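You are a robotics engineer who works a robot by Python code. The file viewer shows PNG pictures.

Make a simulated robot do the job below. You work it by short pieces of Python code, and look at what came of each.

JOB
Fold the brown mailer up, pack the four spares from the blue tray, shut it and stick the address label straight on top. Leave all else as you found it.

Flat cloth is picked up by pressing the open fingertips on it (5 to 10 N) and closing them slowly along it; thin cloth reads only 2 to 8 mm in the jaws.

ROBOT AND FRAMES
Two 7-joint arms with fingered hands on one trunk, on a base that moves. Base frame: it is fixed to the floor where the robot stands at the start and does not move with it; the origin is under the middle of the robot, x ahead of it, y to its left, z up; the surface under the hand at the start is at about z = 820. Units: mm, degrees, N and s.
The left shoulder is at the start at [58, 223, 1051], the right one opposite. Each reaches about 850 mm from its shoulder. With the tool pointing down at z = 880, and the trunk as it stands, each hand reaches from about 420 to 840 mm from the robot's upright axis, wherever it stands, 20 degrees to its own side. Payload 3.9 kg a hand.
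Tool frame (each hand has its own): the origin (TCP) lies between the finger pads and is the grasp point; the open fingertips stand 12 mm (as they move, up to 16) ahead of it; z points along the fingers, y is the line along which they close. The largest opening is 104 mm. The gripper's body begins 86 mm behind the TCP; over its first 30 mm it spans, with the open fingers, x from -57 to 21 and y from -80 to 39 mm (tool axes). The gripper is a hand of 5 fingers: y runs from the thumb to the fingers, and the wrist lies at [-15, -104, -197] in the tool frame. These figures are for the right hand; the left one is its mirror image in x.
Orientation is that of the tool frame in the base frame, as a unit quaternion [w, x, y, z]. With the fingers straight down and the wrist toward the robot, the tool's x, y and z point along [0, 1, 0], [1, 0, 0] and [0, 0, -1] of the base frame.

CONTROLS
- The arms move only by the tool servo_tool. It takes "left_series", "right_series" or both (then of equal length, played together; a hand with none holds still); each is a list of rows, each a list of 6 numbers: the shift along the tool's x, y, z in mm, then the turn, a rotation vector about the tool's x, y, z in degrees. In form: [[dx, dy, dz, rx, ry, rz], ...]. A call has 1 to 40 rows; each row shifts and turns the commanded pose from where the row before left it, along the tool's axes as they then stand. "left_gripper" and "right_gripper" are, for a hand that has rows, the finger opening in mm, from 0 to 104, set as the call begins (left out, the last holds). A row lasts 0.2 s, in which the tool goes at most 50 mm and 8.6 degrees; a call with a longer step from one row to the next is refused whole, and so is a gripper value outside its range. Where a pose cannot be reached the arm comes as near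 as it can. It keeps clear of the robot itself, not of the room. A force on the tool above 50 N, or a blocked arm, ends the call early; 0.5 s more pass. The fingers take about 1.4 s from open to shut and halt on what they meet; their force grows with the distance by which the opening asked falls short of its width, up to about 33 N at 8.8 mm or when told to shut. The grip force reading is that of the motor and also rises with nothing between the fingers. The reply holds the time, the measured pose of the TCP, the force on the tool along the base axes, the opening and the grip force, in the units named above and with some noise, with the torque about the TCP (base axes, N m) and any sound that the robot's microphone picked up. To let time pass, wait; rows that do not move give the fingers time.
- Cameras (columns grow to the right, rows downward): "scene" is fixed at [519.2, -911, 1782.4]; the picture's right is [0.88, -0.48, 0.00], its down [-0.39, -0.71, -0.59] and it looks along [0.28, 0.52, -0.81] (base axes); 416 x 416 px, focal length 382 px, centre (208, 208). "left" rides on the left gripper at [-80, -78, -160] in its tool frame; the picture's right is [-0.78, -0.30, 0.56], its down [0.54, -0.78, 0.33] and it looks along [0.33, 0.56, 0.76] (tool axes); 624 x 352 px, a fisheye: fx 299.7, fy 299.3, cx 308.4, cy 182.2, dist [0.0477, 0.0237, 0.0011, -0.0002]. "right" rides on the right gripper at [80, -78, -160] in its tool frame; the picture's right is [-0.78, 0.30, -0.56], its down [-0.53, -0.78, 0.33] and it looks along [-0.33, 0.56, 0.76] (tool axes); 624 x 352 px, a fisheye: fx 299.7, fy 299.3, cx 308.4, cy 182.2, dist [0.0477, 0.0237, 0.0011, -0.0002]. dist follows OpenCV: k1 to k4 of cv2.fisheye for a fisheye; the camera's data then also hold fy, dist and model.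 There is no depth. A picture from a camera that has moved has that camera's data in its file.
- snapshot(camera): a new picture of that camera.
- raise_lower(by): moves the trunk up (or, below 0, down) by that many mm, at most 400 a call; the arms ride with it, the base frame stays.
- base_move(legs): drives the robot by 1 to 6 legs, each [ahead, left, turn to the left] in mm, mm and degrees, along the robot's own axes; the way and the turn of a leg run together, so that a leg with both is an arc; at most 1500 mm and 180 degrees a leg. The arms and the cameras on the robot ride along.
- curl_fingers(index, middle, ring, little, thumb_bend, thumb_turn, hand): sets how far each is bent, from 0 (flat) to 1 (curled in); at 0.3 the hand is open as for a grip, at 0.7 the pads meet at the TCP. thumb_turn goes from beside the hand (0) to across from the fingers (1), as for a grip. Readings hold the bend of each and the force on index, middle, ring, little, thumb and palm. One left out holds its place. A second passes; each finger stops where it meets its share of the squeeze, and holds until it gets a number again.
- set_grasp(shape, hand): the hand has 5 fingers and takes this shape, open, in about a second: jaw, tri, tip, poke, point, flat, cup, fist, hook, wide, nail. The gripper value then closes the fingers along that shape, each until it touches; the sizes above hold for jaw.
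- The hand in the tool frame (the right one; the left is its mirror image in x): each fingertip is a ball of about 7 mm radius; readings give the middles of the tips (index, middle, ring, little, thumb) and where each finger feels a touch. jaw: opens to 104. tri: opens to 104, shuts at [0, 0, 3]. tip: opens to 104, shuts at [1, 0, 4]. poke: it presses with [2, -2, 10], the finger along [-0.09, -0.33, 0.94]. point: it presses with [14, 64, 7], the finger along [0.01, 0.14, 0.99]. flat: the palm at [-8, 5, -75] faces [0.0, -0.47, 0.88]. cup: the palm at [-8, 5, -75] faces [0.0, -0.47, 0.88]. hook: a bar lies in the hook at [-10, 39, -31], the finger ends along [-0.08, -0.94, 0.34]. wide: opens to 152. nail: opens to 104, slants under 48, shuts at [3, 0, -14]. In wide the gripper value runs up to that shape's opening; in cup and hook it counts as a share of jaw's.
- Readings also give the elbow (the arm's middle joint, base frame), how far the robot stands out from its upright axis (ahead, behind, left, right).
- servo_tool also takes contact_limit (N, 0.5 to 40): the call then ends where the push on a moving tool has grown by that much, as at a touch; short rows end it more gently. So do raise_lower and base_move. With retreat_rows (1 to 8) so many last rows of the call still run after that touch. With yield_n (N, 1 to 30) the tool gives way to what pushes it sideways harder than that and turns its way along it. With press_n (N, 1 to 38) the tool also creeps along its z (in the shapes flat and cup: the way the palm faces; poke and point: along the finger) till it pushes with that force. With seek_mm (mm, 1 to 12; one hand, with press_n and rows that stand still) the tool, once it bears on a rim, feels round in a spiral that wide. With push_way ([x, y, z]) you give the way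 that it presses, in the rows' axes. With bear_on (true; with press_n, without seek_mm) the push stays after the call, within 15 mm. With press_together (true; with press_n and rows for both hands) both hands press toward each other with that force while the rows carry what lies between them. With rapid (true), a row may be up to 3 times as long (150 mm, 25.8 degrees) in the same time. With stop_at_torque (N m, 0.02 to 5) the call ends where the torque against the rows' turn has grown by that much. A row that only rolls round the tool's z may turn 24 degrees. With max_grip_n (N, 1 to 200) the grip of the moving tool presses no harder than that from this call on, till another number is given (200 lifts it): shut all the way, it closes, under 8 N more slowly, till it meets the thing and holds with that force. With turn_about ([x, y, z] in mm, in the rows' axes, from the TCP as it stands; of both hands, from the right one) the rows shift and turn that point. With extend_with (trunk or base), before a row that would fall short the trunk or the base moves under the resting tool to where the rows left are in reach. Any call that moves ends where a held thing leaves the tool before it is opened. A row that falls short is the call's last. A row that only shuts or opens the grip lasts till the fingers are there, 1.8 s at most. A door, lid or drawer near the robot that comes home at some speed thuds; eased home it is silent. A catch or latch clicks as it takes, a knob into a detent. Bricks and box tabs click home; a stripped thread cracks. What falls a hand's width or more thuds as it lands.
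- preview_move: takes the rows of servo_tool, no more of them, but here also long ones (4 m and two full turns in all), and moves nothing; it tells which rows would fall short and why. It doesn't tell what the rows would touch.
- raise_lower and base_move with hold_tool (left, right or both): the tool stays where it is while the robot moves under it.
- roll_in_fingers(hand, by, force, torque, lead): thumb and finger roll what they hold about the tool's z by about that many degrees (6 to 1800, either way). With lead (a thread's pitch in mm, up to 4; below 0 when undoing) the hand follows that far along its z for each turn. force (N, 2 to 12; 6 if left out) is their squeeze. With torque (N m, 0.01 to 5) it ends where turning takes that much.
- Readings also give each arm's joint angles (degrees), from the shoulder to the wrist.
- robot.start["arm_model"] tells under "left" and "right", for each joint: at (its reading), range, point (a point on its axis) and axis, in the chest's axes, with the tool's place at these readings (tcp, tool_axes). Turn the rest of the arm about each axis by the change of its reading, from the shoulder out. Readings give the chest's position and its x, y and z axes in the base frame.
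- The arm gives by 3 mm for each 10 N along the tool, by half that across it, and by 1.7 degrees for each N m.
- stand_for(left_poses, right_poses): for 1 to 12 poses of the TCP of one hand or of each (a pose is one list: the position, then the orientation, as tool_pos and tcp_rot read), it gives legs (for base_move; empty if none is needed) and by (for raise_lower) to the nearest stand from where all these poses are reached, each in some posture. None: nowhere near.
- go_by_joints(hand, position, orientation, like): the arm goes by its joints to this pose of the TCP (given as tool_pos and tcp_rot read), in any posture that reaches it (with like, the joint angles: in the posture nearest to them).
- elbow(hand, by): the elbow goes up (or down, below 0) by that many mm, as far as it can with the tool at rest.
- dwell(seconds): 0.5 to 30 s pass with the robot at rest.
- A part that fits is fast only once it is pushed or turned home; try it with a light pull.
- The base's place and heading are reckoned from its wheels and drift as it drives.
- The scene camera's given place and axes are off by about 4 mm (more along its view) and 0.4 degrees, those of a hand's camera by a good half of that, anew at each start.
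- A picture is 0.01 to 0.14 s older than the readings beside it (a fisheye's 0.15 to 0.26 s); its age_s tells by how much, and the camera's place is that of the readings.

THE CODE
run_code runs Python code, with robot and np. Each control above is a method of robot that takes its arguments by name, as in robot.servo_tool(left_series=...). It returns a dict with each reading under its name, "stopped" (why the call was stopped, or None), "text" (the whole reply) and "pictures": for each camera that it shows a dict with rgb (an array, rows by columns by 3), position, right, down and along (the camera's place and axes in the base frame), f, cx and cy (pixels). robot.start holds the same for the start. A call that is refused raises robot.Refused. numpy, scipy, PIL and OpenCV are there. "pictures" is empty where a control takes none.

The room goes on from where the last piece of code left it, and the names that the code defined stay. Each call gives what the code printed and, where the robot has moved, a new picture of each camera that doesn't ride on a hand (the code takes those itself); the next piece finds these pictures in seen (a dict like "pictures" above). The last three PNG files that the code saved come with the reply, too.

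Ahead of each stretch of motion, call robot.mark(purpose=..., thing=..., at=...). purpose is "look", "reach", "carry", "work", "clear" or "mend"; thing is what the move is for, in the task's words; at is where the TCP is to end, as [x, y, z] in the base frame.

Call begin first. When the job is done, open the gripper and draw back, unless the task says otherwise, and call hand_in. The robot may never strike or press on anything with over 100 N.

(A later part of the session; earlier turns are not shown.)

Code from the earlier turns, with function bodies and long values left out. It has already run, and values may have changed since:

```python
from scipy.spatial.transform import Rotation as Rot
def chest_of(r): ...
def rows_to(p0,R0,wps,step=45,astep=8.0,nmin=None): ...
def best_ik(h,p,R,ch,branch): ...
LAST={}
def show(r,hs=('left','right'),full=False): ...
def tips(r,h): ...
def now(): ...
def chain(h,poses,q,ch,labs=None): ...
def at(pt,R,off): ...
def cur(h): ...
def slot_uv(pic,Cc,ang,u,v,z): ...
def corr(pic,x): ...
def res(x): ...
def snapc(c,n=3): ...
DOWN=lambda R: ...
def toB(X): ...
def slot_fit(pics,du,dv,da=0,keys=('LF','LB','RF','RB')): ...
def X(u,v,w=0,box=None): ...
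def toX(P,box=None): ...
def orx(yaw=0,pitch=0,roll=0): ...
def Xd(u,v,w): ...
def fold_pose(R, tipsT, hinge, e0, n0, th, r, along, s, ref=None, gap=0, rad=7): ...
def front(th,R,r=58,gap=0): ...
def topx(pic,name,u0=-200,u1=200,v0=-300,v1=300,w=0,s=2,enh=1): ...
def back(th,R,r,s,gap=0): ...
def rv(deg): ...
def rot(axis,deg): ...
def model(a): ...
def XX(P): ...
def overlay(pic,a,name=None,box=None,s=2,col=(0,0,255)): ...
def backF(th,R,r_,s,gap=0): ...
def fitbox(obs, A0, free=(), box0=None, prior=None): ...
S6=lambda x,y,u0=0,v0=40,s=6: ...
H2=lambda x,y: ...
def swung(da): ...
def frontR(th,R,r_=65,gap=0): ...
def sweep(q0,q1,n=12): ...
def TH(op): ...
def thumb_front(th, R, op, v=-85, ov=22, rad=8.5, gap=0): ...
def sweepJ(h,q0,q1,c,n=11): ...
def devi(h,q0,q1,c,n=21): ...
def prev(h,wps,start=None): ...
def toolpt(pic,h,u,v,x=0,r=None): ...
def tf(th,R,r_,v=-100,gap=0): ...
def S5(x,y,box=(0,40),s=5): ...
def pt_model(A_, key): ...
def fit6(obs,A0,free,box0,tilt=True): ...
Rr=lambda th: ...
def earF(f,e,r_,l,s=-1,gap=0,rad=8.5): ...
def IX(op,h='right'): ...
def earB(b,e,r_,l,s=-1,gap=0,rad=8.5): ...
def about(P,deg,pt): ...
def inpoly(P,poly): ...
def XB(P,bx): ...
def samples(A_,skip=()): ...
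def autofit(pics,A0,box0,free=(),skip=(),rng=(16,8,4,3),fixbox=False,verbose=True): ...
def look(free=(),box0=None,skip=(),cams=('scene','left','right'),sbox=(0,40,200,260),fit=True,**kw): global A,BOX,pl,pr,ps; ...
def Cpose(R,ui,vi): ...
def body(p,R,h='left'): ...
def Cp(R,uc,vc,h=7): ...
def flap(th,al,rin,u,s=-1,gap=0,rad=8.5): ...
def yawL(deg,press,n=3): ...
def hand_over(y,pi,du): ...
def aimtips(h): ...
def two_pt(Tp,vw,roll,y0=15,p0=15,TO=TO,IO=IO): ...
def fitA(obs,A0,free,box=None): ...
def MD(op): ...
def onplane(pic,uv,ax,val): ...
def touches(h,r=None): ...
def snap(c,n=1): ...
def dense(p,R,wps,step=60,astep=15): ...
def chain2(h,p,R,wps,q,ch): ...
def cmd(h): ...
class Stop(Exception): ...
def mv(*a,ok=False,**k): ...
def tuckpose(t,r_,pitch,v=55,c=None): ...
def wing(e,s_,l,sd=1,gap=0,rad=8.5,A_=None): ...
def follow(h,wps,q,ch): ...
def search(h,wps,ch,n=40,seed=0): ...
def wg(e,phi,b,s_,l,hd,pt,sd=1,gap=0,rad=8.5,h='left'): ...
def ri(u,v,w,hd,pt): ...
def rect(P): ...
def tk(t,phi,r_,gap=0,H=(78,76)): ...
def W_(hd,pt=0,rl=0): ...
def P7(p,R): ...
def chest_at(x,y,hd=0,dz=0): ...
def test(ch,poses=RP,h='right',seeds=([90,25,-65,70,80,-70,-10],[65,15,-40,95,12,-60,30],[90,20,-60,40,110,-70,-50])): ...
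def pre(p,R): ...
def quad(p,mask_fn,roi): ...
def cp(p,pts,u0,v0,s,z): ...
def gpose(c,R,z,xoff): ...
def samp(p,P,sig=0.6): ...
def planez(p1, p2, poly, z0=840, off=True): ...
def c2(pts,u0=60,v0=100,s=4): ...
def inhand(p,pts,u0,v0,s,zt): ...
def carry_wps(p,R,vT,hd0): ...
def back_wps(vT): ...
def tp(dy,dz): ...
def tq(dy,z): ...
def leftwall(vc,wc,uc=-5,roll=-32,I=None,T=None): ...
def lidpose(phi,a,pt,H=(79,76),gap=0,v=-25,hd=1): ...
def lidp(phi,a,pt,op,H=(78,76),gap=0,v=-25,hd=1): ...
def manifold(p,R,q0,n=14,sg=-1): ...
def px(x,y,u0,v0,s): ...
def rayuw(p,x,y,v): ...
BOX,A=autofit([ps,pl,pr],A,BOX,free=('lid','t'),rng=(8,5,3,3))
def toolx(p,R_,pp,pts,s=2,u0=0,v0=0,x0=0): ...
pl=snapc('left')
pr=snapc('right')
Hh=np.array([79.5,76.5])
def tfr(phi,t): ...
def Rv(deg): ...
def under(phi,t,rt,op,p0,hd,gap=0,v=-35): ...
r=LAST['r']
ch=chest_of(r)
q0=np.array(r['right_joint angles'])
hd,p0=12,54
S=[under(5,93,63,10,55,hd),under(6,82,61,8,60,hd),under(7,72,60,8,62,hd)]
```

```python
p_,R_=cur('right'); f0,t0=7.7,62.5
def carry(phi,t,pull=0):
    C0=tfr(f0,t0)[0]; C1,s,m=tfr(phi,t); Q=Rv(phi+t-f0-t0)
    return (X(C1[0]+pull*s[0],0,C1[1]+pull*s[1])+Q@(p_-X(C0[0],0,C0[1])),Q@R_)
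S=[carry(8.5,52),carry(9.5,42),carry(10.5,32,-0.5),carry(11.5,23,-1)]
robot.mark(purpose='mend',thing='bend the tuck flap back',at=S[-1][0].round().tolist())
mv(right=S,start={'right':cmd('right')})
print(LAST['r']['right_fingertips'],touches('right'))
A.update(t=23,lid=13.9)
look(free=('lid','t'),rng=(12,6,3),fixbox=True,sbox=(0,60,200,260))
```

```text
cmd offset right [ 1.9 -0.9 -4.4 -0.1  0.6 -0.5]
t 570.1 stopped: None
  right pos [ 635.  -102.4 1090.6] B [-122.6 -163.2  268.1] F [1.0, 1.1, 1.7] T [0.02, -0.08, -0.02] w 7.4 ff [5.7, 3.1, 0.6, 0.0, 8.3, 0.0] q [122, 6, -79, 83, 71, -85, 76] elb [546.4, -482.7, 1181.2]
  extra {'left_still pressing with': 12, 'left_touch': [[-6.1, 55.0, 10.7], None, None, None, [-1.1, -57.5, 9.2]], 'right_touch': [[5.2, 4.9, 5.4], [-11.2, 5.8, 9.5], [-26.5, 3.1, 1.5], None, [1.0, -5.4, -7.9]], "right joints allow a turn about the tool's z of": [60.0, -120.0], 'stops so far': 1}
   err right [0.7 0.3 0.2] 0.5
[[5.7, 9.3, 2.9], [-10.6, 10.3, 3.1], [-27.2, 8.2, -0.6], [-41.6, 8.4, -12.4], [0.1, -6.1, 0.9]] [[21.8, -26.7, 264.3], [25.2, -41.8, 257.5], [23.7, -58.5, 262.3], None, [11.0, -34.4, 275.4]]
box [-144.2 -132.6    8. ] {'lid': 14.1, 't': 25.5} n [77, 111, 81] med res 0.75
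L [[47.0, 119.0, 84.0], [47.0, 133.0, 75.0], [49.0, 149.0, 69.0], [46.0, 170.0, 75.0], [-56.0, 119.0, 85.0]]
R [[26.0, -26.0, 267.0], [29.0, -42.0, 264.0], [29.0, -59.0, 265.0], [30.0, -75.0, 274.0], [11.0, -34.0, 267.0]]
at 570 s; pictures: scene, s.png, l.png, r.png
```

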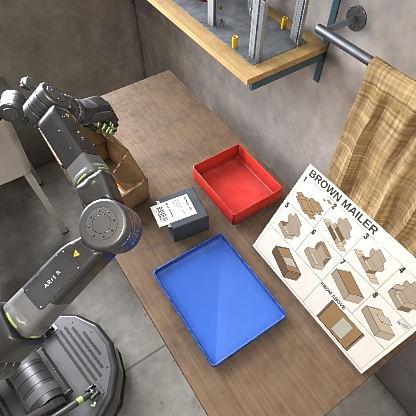

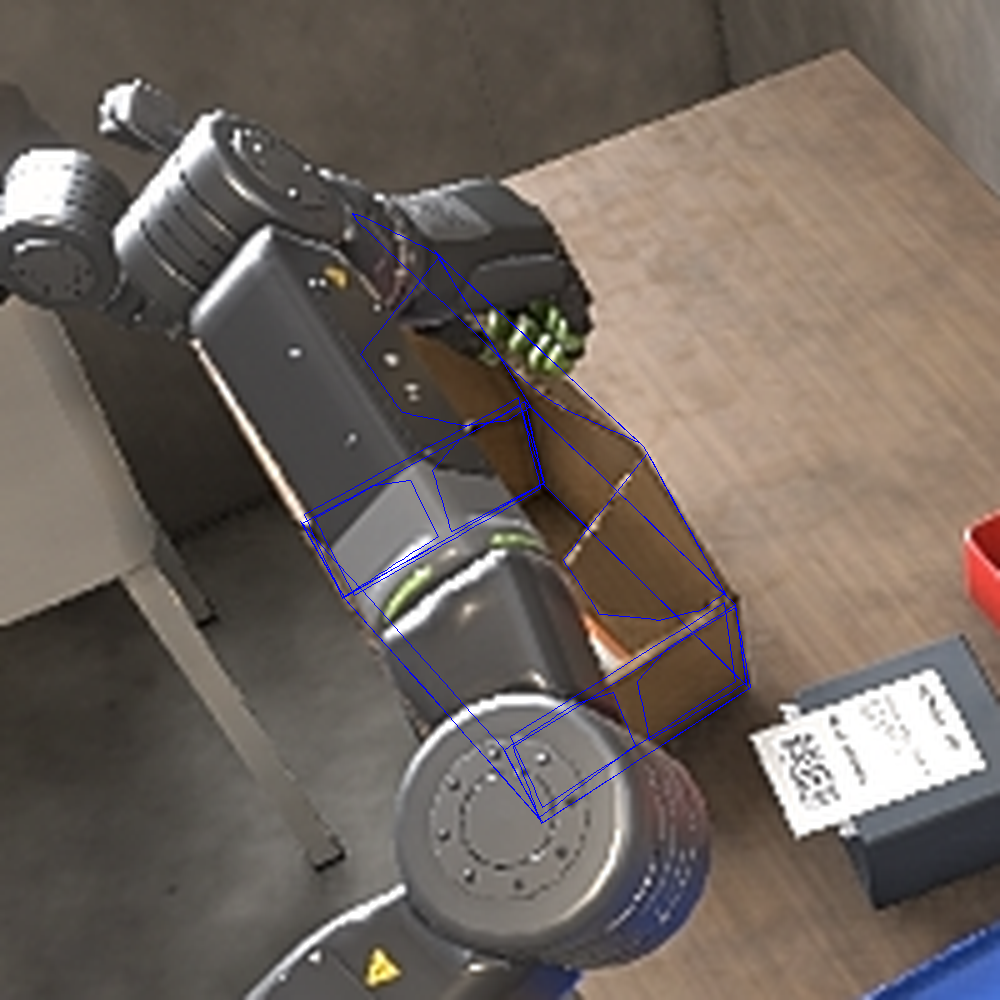

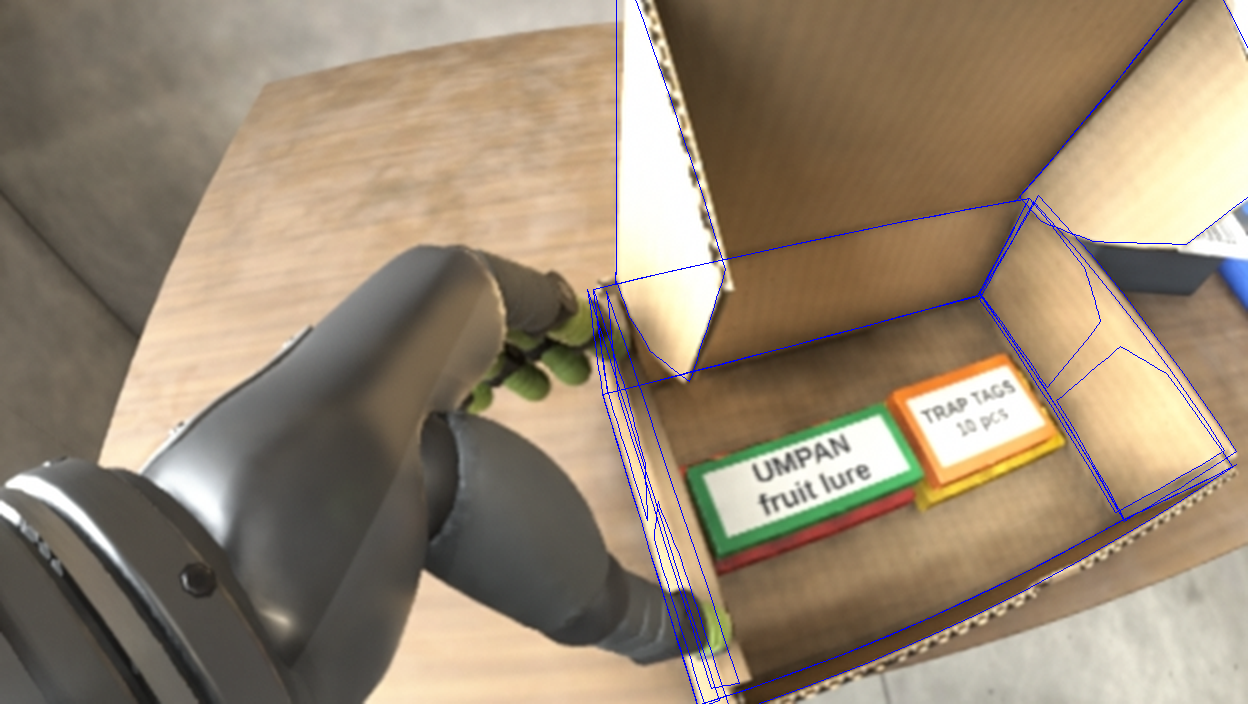

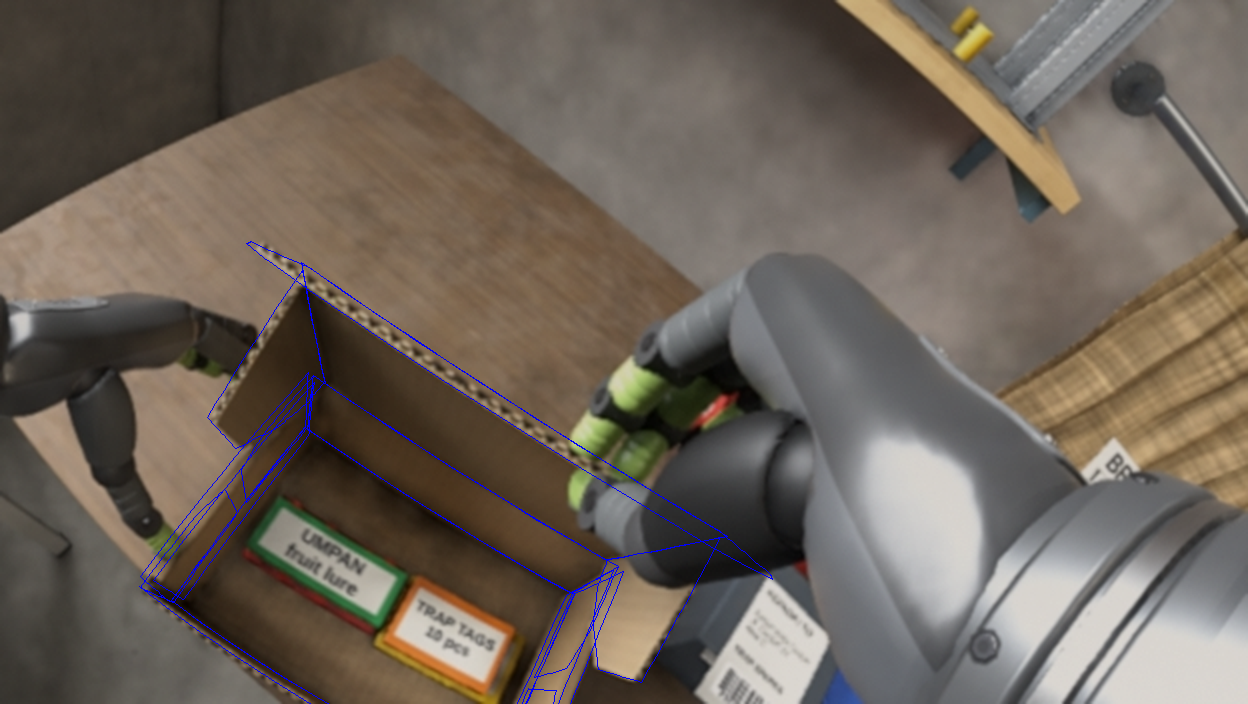

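```python
p_,R_=cur('right')
def thumb(u,v,w,R,op=40): return at(X(u,v,w),R,np.array([0.4,-(op/2+7),3.]))
S=[(p_+Xd(0,0,2),R_,2),thumb(-10,-32,296,orx(10,3)),thumb(22,-20,292,orx(8,2))+(2,)]
robot.mark(purpose='mend',thing='tuck flap, to shut the lid anew',at=S[-1][0].round().tolist())
mv(right=S,right_gripper=40,ok=True)
print(LAST['r']['right_fingertips'],touches('right'))
A.update(t=44,lid=8)
look(free=('lid','t'),rng=(12,6,3),fixbox=True,sbox=(0,60,200,260))
```

```text
t 571.8 stopped: None
  right pos [ 663.7  -79.3 1118.2] B [ -92.  -142.7  295.7] F [0.6, -1.8, 0.7] T [0.01, 0.01, -0.02] w 38.7 ff [0.0, 0.0, 0.0, 0.1, 0.1, 0.1] q [131, -7, -87, 55, 84, -86, 57] elb [505.1, -417.7, 1221.6]
  extra {'left_still pressing with': 12, 'left_touch': [[-6.2, 55.4, 10.0], None, None, None, [-0.7, -58.3, 9.1]], "right joints allow a turn about the tool's z of": [20.0, -80.0], 'stops so far': 1}
   err right [ 1.8 -0.2 -0.2] 0.5
[[6.6, 27.0, 4.8], [-10.8, 26.5, 4.4], [-27.4, 27.9, -0.2], [-42.7, 28.8, -12.5], [-0.1, -28.4, 3.0]] []
box [-143.5 -132.6    7.9] {'lid': 7.6, 't': 54.9} n [90, 106, 85] med res 0.78
L [[46.0, 119.0, 84.0], [46.0, 134.0, 76.0], [48.0, 149.0, 70.0], [45.0, 170.0, 76.0], [-57.0, 119.0, 85.0]]
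R [[76.0, -7.0, 292.0], [77.0, -24.0, 292.0], [81.0, -40.0, 297.0], [84.0, -55.0, 309.0], [22.0, -21.0, 292.0]]
at 572 s; pictures: scene, s.png, l.png, r.png
```

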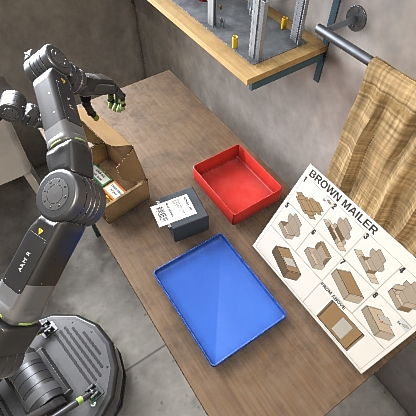

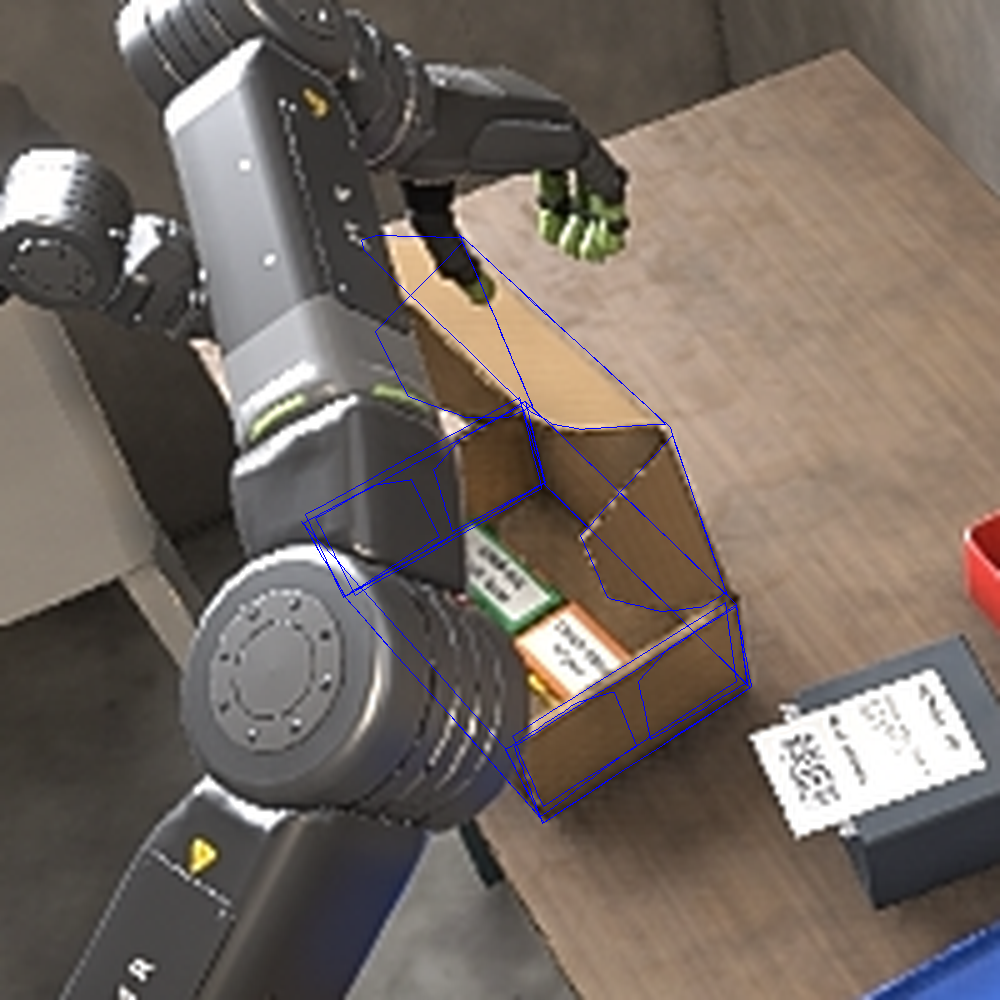

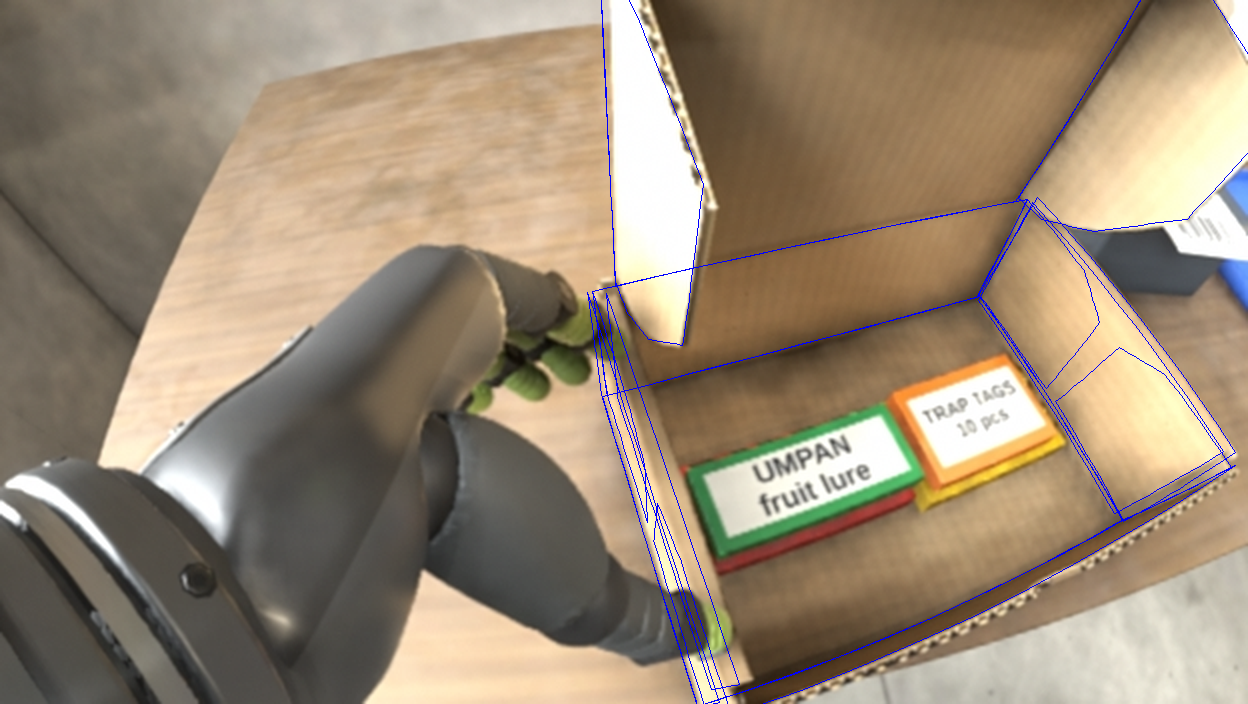

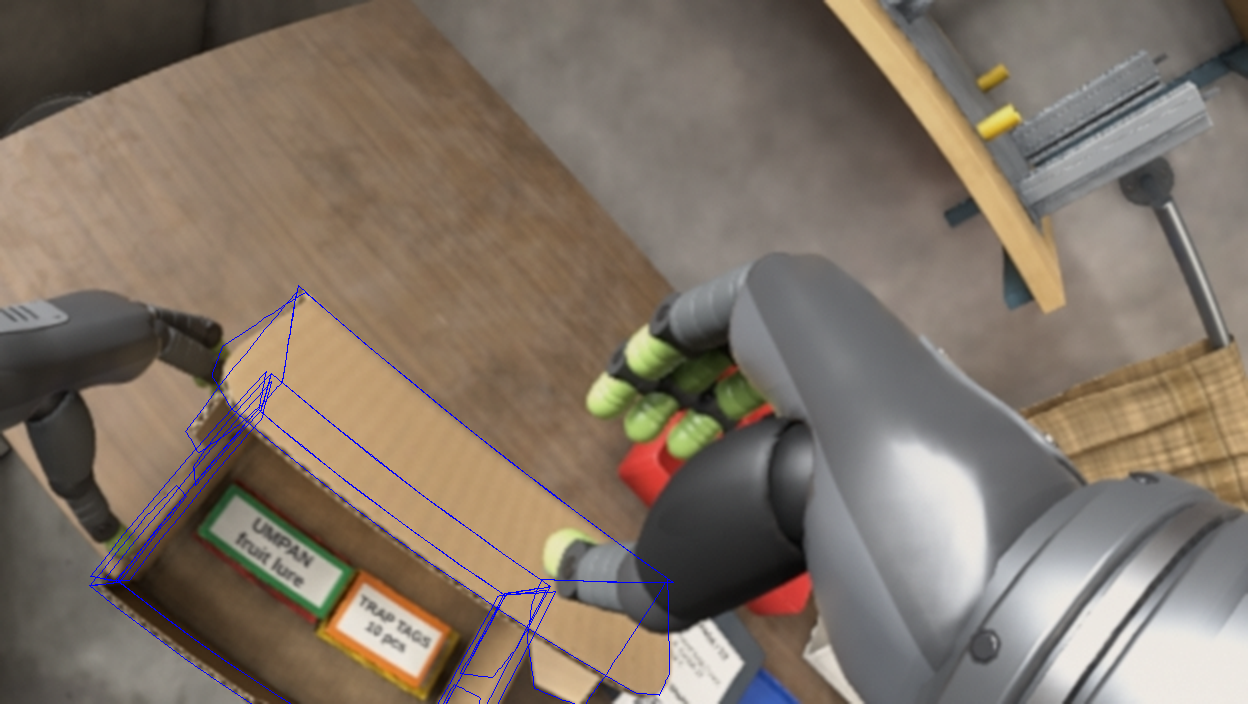

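```python
def onT(phi,t,r_,pt,hd=7,gap=0,v=-18,op=40):
    C_,s,m=tfr(phi,t); T=C_+r_*s+(8.3+gap)*m
    wp=thumb(T[0],v,T[1],orx(hd,pt),op); f=np.radians(phi); d=np.array([-np.sin(f),np.cos(f)]); n=np.array([np.cos(f),np.sin(f)])
    out=[]
    for tip in ([6.5,op/2+7,4.4],[-11,op/2+6.5,4.4]):
        I=toX(wp[0]+wp[1]@np.array(tip))[[0,2]]-C_; out.append((round(-I@d),float(round(I@n-8.6,1))))
    return wp,dict(T=T.round(),idx=out,E=(C_+74*s).round())
PATH=[(6.5,54,45,2),(15,60,45,3),(26,67,44,7),(37,77,44,14),(46,89,43,23),(52,98,43,30),(57,103,42,36),(62,104,42,41),(66,103,42,44)]
for a in PATH: print(a,onT(*a)[1])
r=LAST['r']; chain2('right',*cur('right'),[onT(*a)[0] for a in PATH],np.array(r['right_joint angles']),chest_of(r))
```

```text
(6.5, 54, 45, 2) {'T': array([ 27., 255.]), 'idx': [(-28, 12.5), (-27, 14.1)], 'E': array([ -2., 262.])}
(15, 60, 45, 3) {'T': array([ -1., 241.]), 'idx': [(-17, 8.0), (-17, 9.6)], 'E': array([-31., 241.])}
(26, 67, 44, 7) {'T': array([-31., 217.]), 'idx': [(-6, 3.7), (-6, 5.2)], 'E': array([-60., 207.])}
(37, 77, 44, 14) {'T': array([-54., 186.]), 'idx': [(4, -1.4), (5, -0.1)], 'E': array([-78., 166.])}
(46, 89, 43, 23) {'T': array([-65., 156.]), 'idx': [(13, -3.1), (14, -2.0)], 'E': array([-81., 128.])}
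(52, 98, 43, 30) {'T': array([-67., 136.]), 'idx': [(18, -3.5), (20, -2.6)], 'E': array([-76., 105.])}
(57, 103, 42, 36) {'T': array([-68., 122.]), 'idx': [(21, -2.1), (23, -1.4)], 'E': array([-72.,  89.])}
(62, 104, 42, 41) {'T': array([-71., 108.]), 'idx': [(22, -1.9), (24, -1.4)], 'E': array([-71.,  75.])}
(66, 103, 42, 44) {'T': array([-74.,  98.]), 'idx': [(22, -2.3), (24, -1.9)], 'E': array([-72.,  65.])}
0 [ 668.  -76. 1081.] [128  -6 -90  59  82 -83  61] 0.0 0.0 elb [ 514. -418. 1205.] wr [ 568. -128. 1275.]
1 [ 640.  -83. 1068.] [129  -3 -90  70  81 -83  69] 0.0 0.0 elb [ 519. -434. 1208.] wr [ 538. -136. 1259.]
2 [ 611.  -90. 1046.] [129   0 -91  83  76 -83  80] 0.0 0.0 elb [ 523. -449. 1210.] wr [ 496. -147. 1229.]
3 [ 587.  -95. 1018.] [129   1 -94  96  67 -84  93] 0.0 0.0 elb [ 525. -453. 1208.] wr [ 452. -160. 1184.]
4 [575. -98. 992.] [128  -1 -99 105  56 -87 106] 0.0 0.0 elb [ 526. -446. 1203.] wr [ 417. -172. 1133.]
5 [571. -99. 974.] [ 127   -3 -103  110   48  -90  114] 0.0 0.0 elb [ 525. -433. 1197.] wr [ 398. -178. 1093.]
6 [ 568. -100.  962.] [ 126   -5 -107  113   41  -94  120] 0.0 0.0 elb [ 522. -420. 1191.] wr [ 385. -183. 1061.]
7 [ 564. -101.  951.] [ 125   -8 -110  114   36  -99  125] 0.0 0.0 elb [ 519. -405. 1183.] wr [ 373. -187. 1031.]
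8 [ 560. -102.  941.] [ 124  -10 -113  115   33 -102  128] 0.0 0.0 elb [ 516. -394. 1176.] wr [ 366. -189. 1011.]
at 572 s; pictures: none, as the robot has not moved
```

```python
PATH=[(6.5,54,45,3),(15,60,45,5),(26,67,44,10),(37,77,44,19),(46,89,43,28),(52,98,43,35),(56,102,42,39)]
for a in PATH: print(a,onT(*a)[1])
S=[onT(*PATH[0],gap=3)[0]]+[onT(*a)[0] for a in PATH[1:]]
S=[s+(2,) for s in S]
robot.mark(purpose='work',thing='lid and tuck flap of the mailer',at=S[-1][0].round().tolist())
mv(right=S)
print(touches('right'))
A.update(t=102,lid=58.4)
look(free=('lid','t'),rng=(12,6,3),sbox=(0,60,200,260))
print(model(A)['t'][[0,3]].round(1),model(A)['f'][1].round(1))
```

```text
(6.5, 54, 45, 3) {'T': array([ 27., 255.]), 'idx': [(-29, 12.5), (-28, 14.2)], 'E': array([ -2., 262.])}
(15, 60, 45, 5) {'T': array([ -1., 241.]), 'idx': [(-19, 8.4), (-19, 10.0)], 'E': array([-31., 241.])}
(26, 67, 44, 10) {'T': array([-31., 217.]), 'idx': [(-9, 4.6), (-8, 6.1)], 'E': array([-60., 207.])}
(37, 77, 44, 19) {'T': array([-54., 186.]), 'idx': [(-1, 0.4), (0, 1.6)], 'E': array([-78., 166.])}
(46, 89, 43, 28) {'T': array([-65., 156.]), 'idx': [(8, -1.3), (10, -0.3)], 'E': array([-81., 128.])}
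(52, 98, 43, 35) {'T': array([-67., 136.]), 'idx': [(14, -1.8), (16, -0.9)], 'E': array([-76., 105.])}
(56, 102, 42, 39) {'T': array([-68., 125.]), 'idx': [(17, -0.8), (18, -0.1)], 'E': array([-73.,  92.])}
t 575.1 stopped: None
  right pos [ 565.4 -100.9  965.9] B [-191.8 -155.5  143.4] F [-1.5, 0.1, 1.3] T [-0.05, 0.0, -0.02] w 40.1 ff [0.8, 0.0, 0.0, 0.0, 1.2, 0.0] q [121, -5, -104, 114, 34, -100, 117] elb [534.4, -419.9, 1164.9]
  extra {'left_still pressing with': 12, 'left_touch': [[-6.5, 55.2, 10.5], None, None, None, [-0.6, -58.3, 7.8]], 'right_touch': [[5.5, 21.5, 6.4], None, None, None, [-5.1, -30.2, 10.4]], "right joints allow a turn about the tool's z of": [60.0, -130.0], 'stops so far': 1}
   err right [-1.7 -0.3 -0.5] 0.5
[[-31.2, -7.9, 152.1], None, None, None, [-67.0, -23.2, 116.2]]
box [-140.8 -133.3    7.5] {'lid': 58.9, 't': 93.1} n [24, 74, 39] med res 0.53
L [[42.0, 120.0, 84.0], [42.0, 135.0, 75.0], [44.0, 151.0, 70.0], [41.0, 171.0, 75.0], [-61.0, 119.0, 85.0]]
R [[-30.0, -6.0, 158.0], [-29.0, -23.0, 157.0], [-29.0, -40.0, 161.0], [-34.0, -56.0, 171.0], [-73.0, -18.0, 123.0]]
[[ -44.8 -103.   159.7]
 [ -82.2  -85.    95.9]] [ -82.5 -116.5   78.8]
at 575 s; pictures: scene, s.png, l.png, r.png
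```

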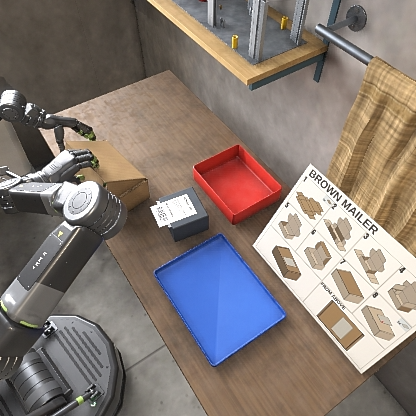

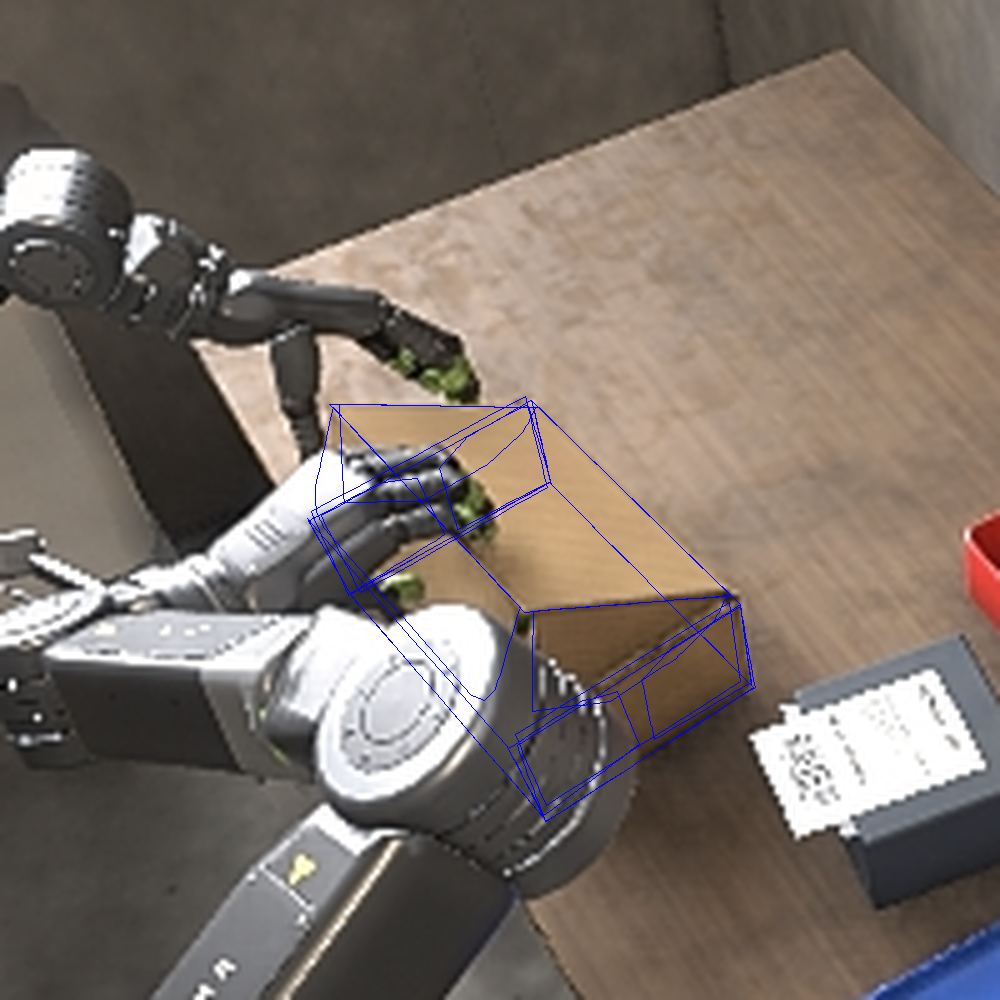

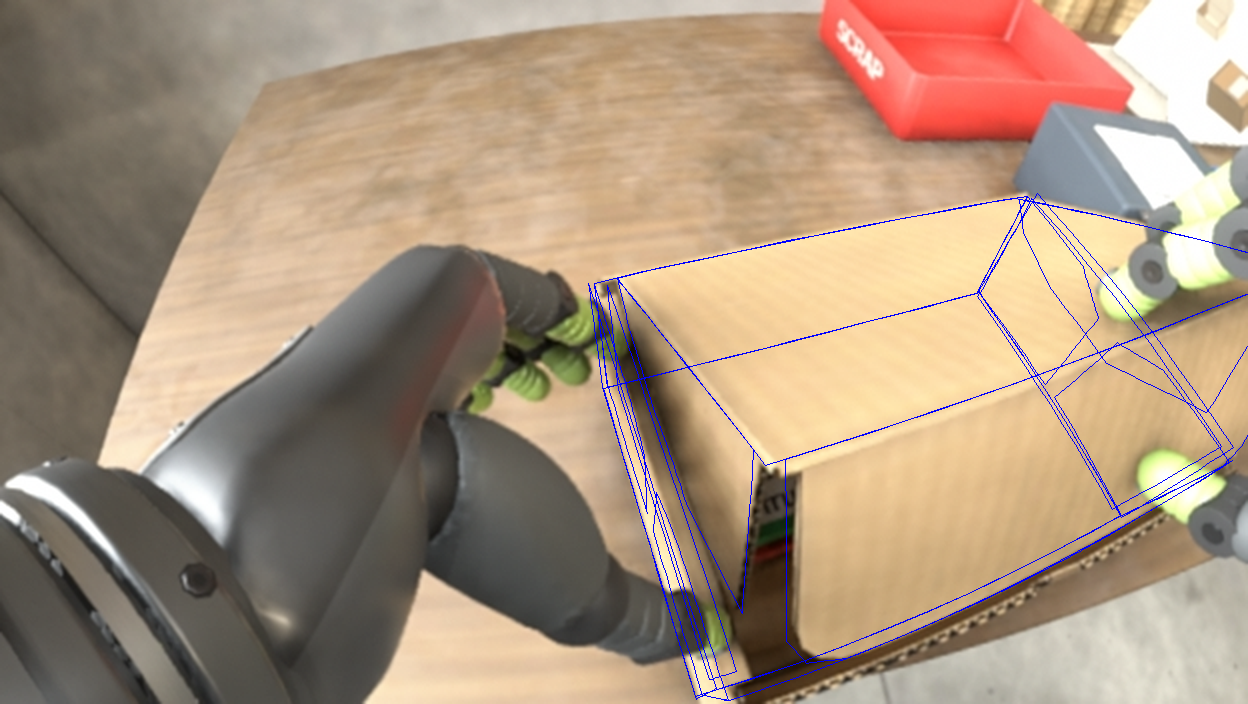

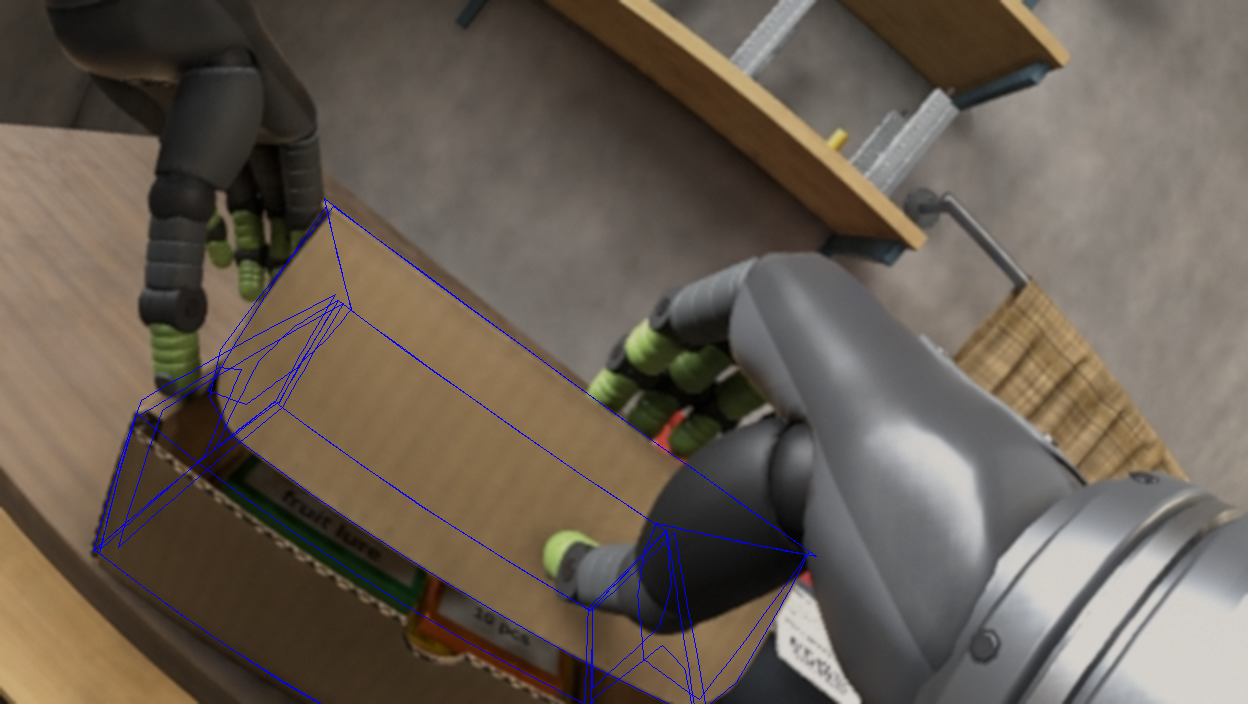

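```python
BOX=(-143.5,-132.6,7.9); A.update(b=86,lid=60.5,t=94,f=85.5)
look(free=('lid','t','b','f'),rng=(5,3),fixbox=True,sbox=(0,60,200,260))
M=model(A); print(M['t'][[0,3]].round(1),M['f'][1].round(1),M['lid'][0].round(1))
r=LAST['r']; print(r['left_finger forces'],r['right_finger forces'])
overlay(pl,A,'l.png',(300,180,624,352),4); overlay(pr,A,'r.png',(40,150,360,352),4)
```

```text
box [-143.5 -132.6    7.9] {'lid': 59.3, 't': 94.6, 'b': 86.8, 'f': 88.0} n [24, 77, 42] med res 0.75
L [[46.0, 119.0, 84.0], [46.0, 133.0, 75.0], [48.0, 149.0, 70.0], [45.0, 170.0, 75.0], [-57.0, 119.0, 85.0]]
R [[-28.0, -7.0, 158.0], [-27.0, -24.0, 157.0], [-26.0, -40.0, 161.0], [-31.0, -57.0, 171.0], [-71.0, -19.0, 123.0]]
[[ -43.3 -103.   160.5]
 [ -79.5  -85.    95.9]] [ -79.8 -116.5   79. ] [  81.2 -107.    76.9]
[4.4, 0.0, 0.0, 0.1, 7.2, 0.0] [0.8, 0.0, 0.0, 0.0, 1.2, 0.0]
at 575 s; pictures: s.png, l.png, r.png
```

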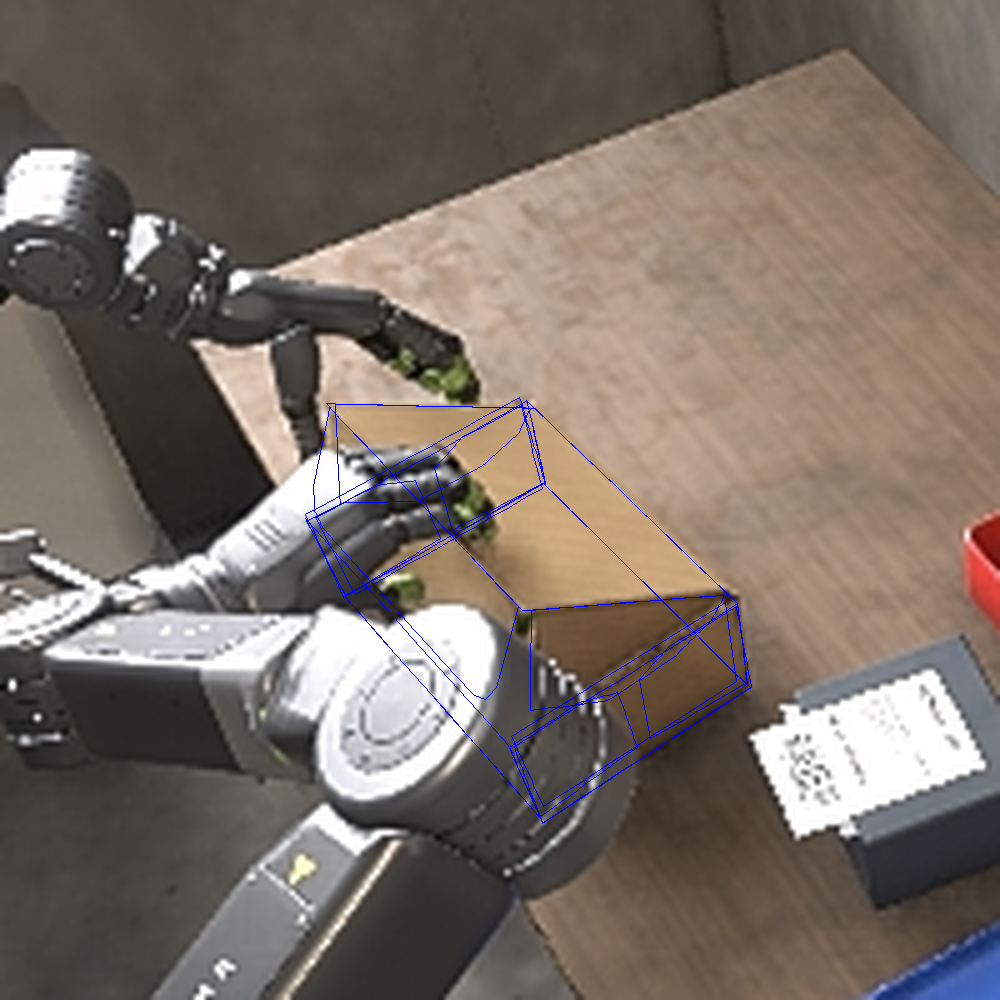

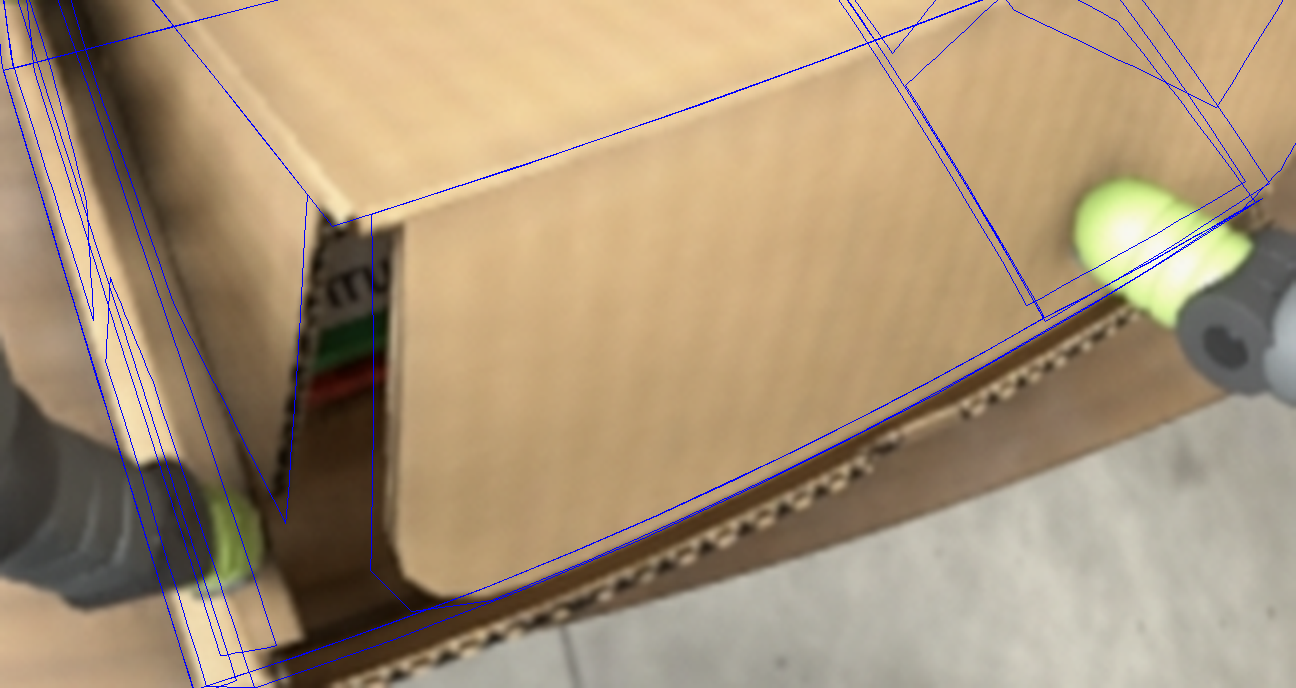

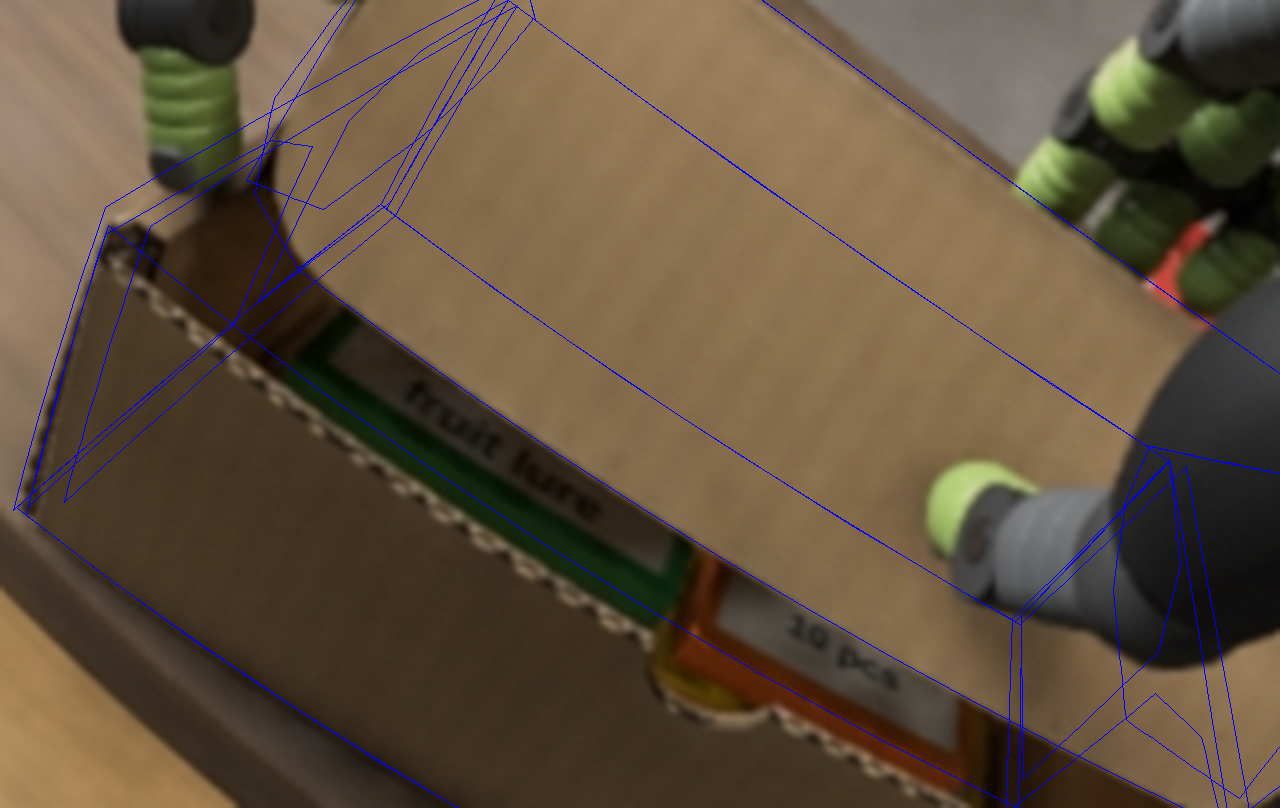

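```python
Hh=np.array([81.2,76.9])
print(onT(56.1,94.6,46,39,gap=-2.3)[1])
PATH=[(58.5,98,45,41.5),(62,100,44,44),(66,99,42,45)]
for a in PATH: print(a,onT(*a,gap=-2.3)[1])
S=[onT(*a,gap=-2.3)[0]+(2,) for a in PATH]
robot.mark(purpose='work',thing='tuck flap of the mailer, behind the front wall',at=S[-1][0].round().tolist())
mv(right=S,contact_limit=5,ok=True)
print(touches('right'))
A.update(t=99,lid=69.2,f=85)
look(free=('lid','t'),rng=(6,3),fixbox=True,sbox=(0,60,200,260))
print(model(A)['t'][[0,3]].round(1),model(A)['f'][1].round(1))
```

```text
{'T': array([-71., 123.]), 'idx': [(14, -4.3), (16, -3.6)], 'E': array([-80.,  96.])}
(58.5, 98, 45, 41.5) {'T': array([-70., 116.]), 'idx': [(17, -3.3), (18, -2.7)], 'E': array([-76.,  87.])}
(62, 100, 44, 44) {'T': array([-71., 107.]), 'idx': [(19, -2.5), (21, -2.0)], 'E': array([-74.,  77.])}
(66, 99, 42, 45) {'T': array([-72.,  99.]), 'idx': [(20, -1.5), (22, -1.1)], 'E': array([-75.,  66.])}
t 576.9 stopped: None
  right pos [ 560.4 -103.   941.6] B [-197.  -157.2  119.1] F [-1.5, -1.0, 2.4] T [0.02, -0.01, -0.02] w 38.5 ff [1.4, 0.2, 0.0, 0.1, 0.9, 0.0] q [110, -6, -104, 115, 19, -110, 113] elb [552.6, -412.6, 1104.0]
  extra {'left_still pressing with': 12, 'left_touch': [[-5.6, 54.5, 10.6], None, None, None, [-1.3, -58.4, 8.6]], 'right_touch': [[6.3, 21.7, 7.0], None, None, None, [-0.4, -24.4, 8.9]], "right joints allow a turn about the tool's z of": [40.0, -120.0], 'stops so far': 1}
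   err right [-0.6 -0.8 -1. ] 0.5
[[-36.9, -8.4, 129.4], None, None, None, [-67.3, -18.6, 95.6]]
box [-143.5 -132.6    7.9] {'lid': 67.2, 't': 98.8} n [26, 78, 49] med res 0.75
L [[46.0, 119.0, 84.0], [46.0, 134.0, 75.0], [48.0, 149.0, 70.0], [45.0, 170.0, 75.0], [-57.0, 119.0, 85.0]]
R [[-34.0, -8.0, 135.0], [-33.0, -25.0, 135.0], [-34.0, -42.0, 139.0], [-40.0, -58.0, 148.0], [-74.0, -19.0, 97.0]]
[[ -53.6 -103.   142.5]
 [ -75.5  -85.    71.8]] [ -83.9 -116.5   78.7]
at 577 s; pictures: scene, s.png, l.png, r.png
```

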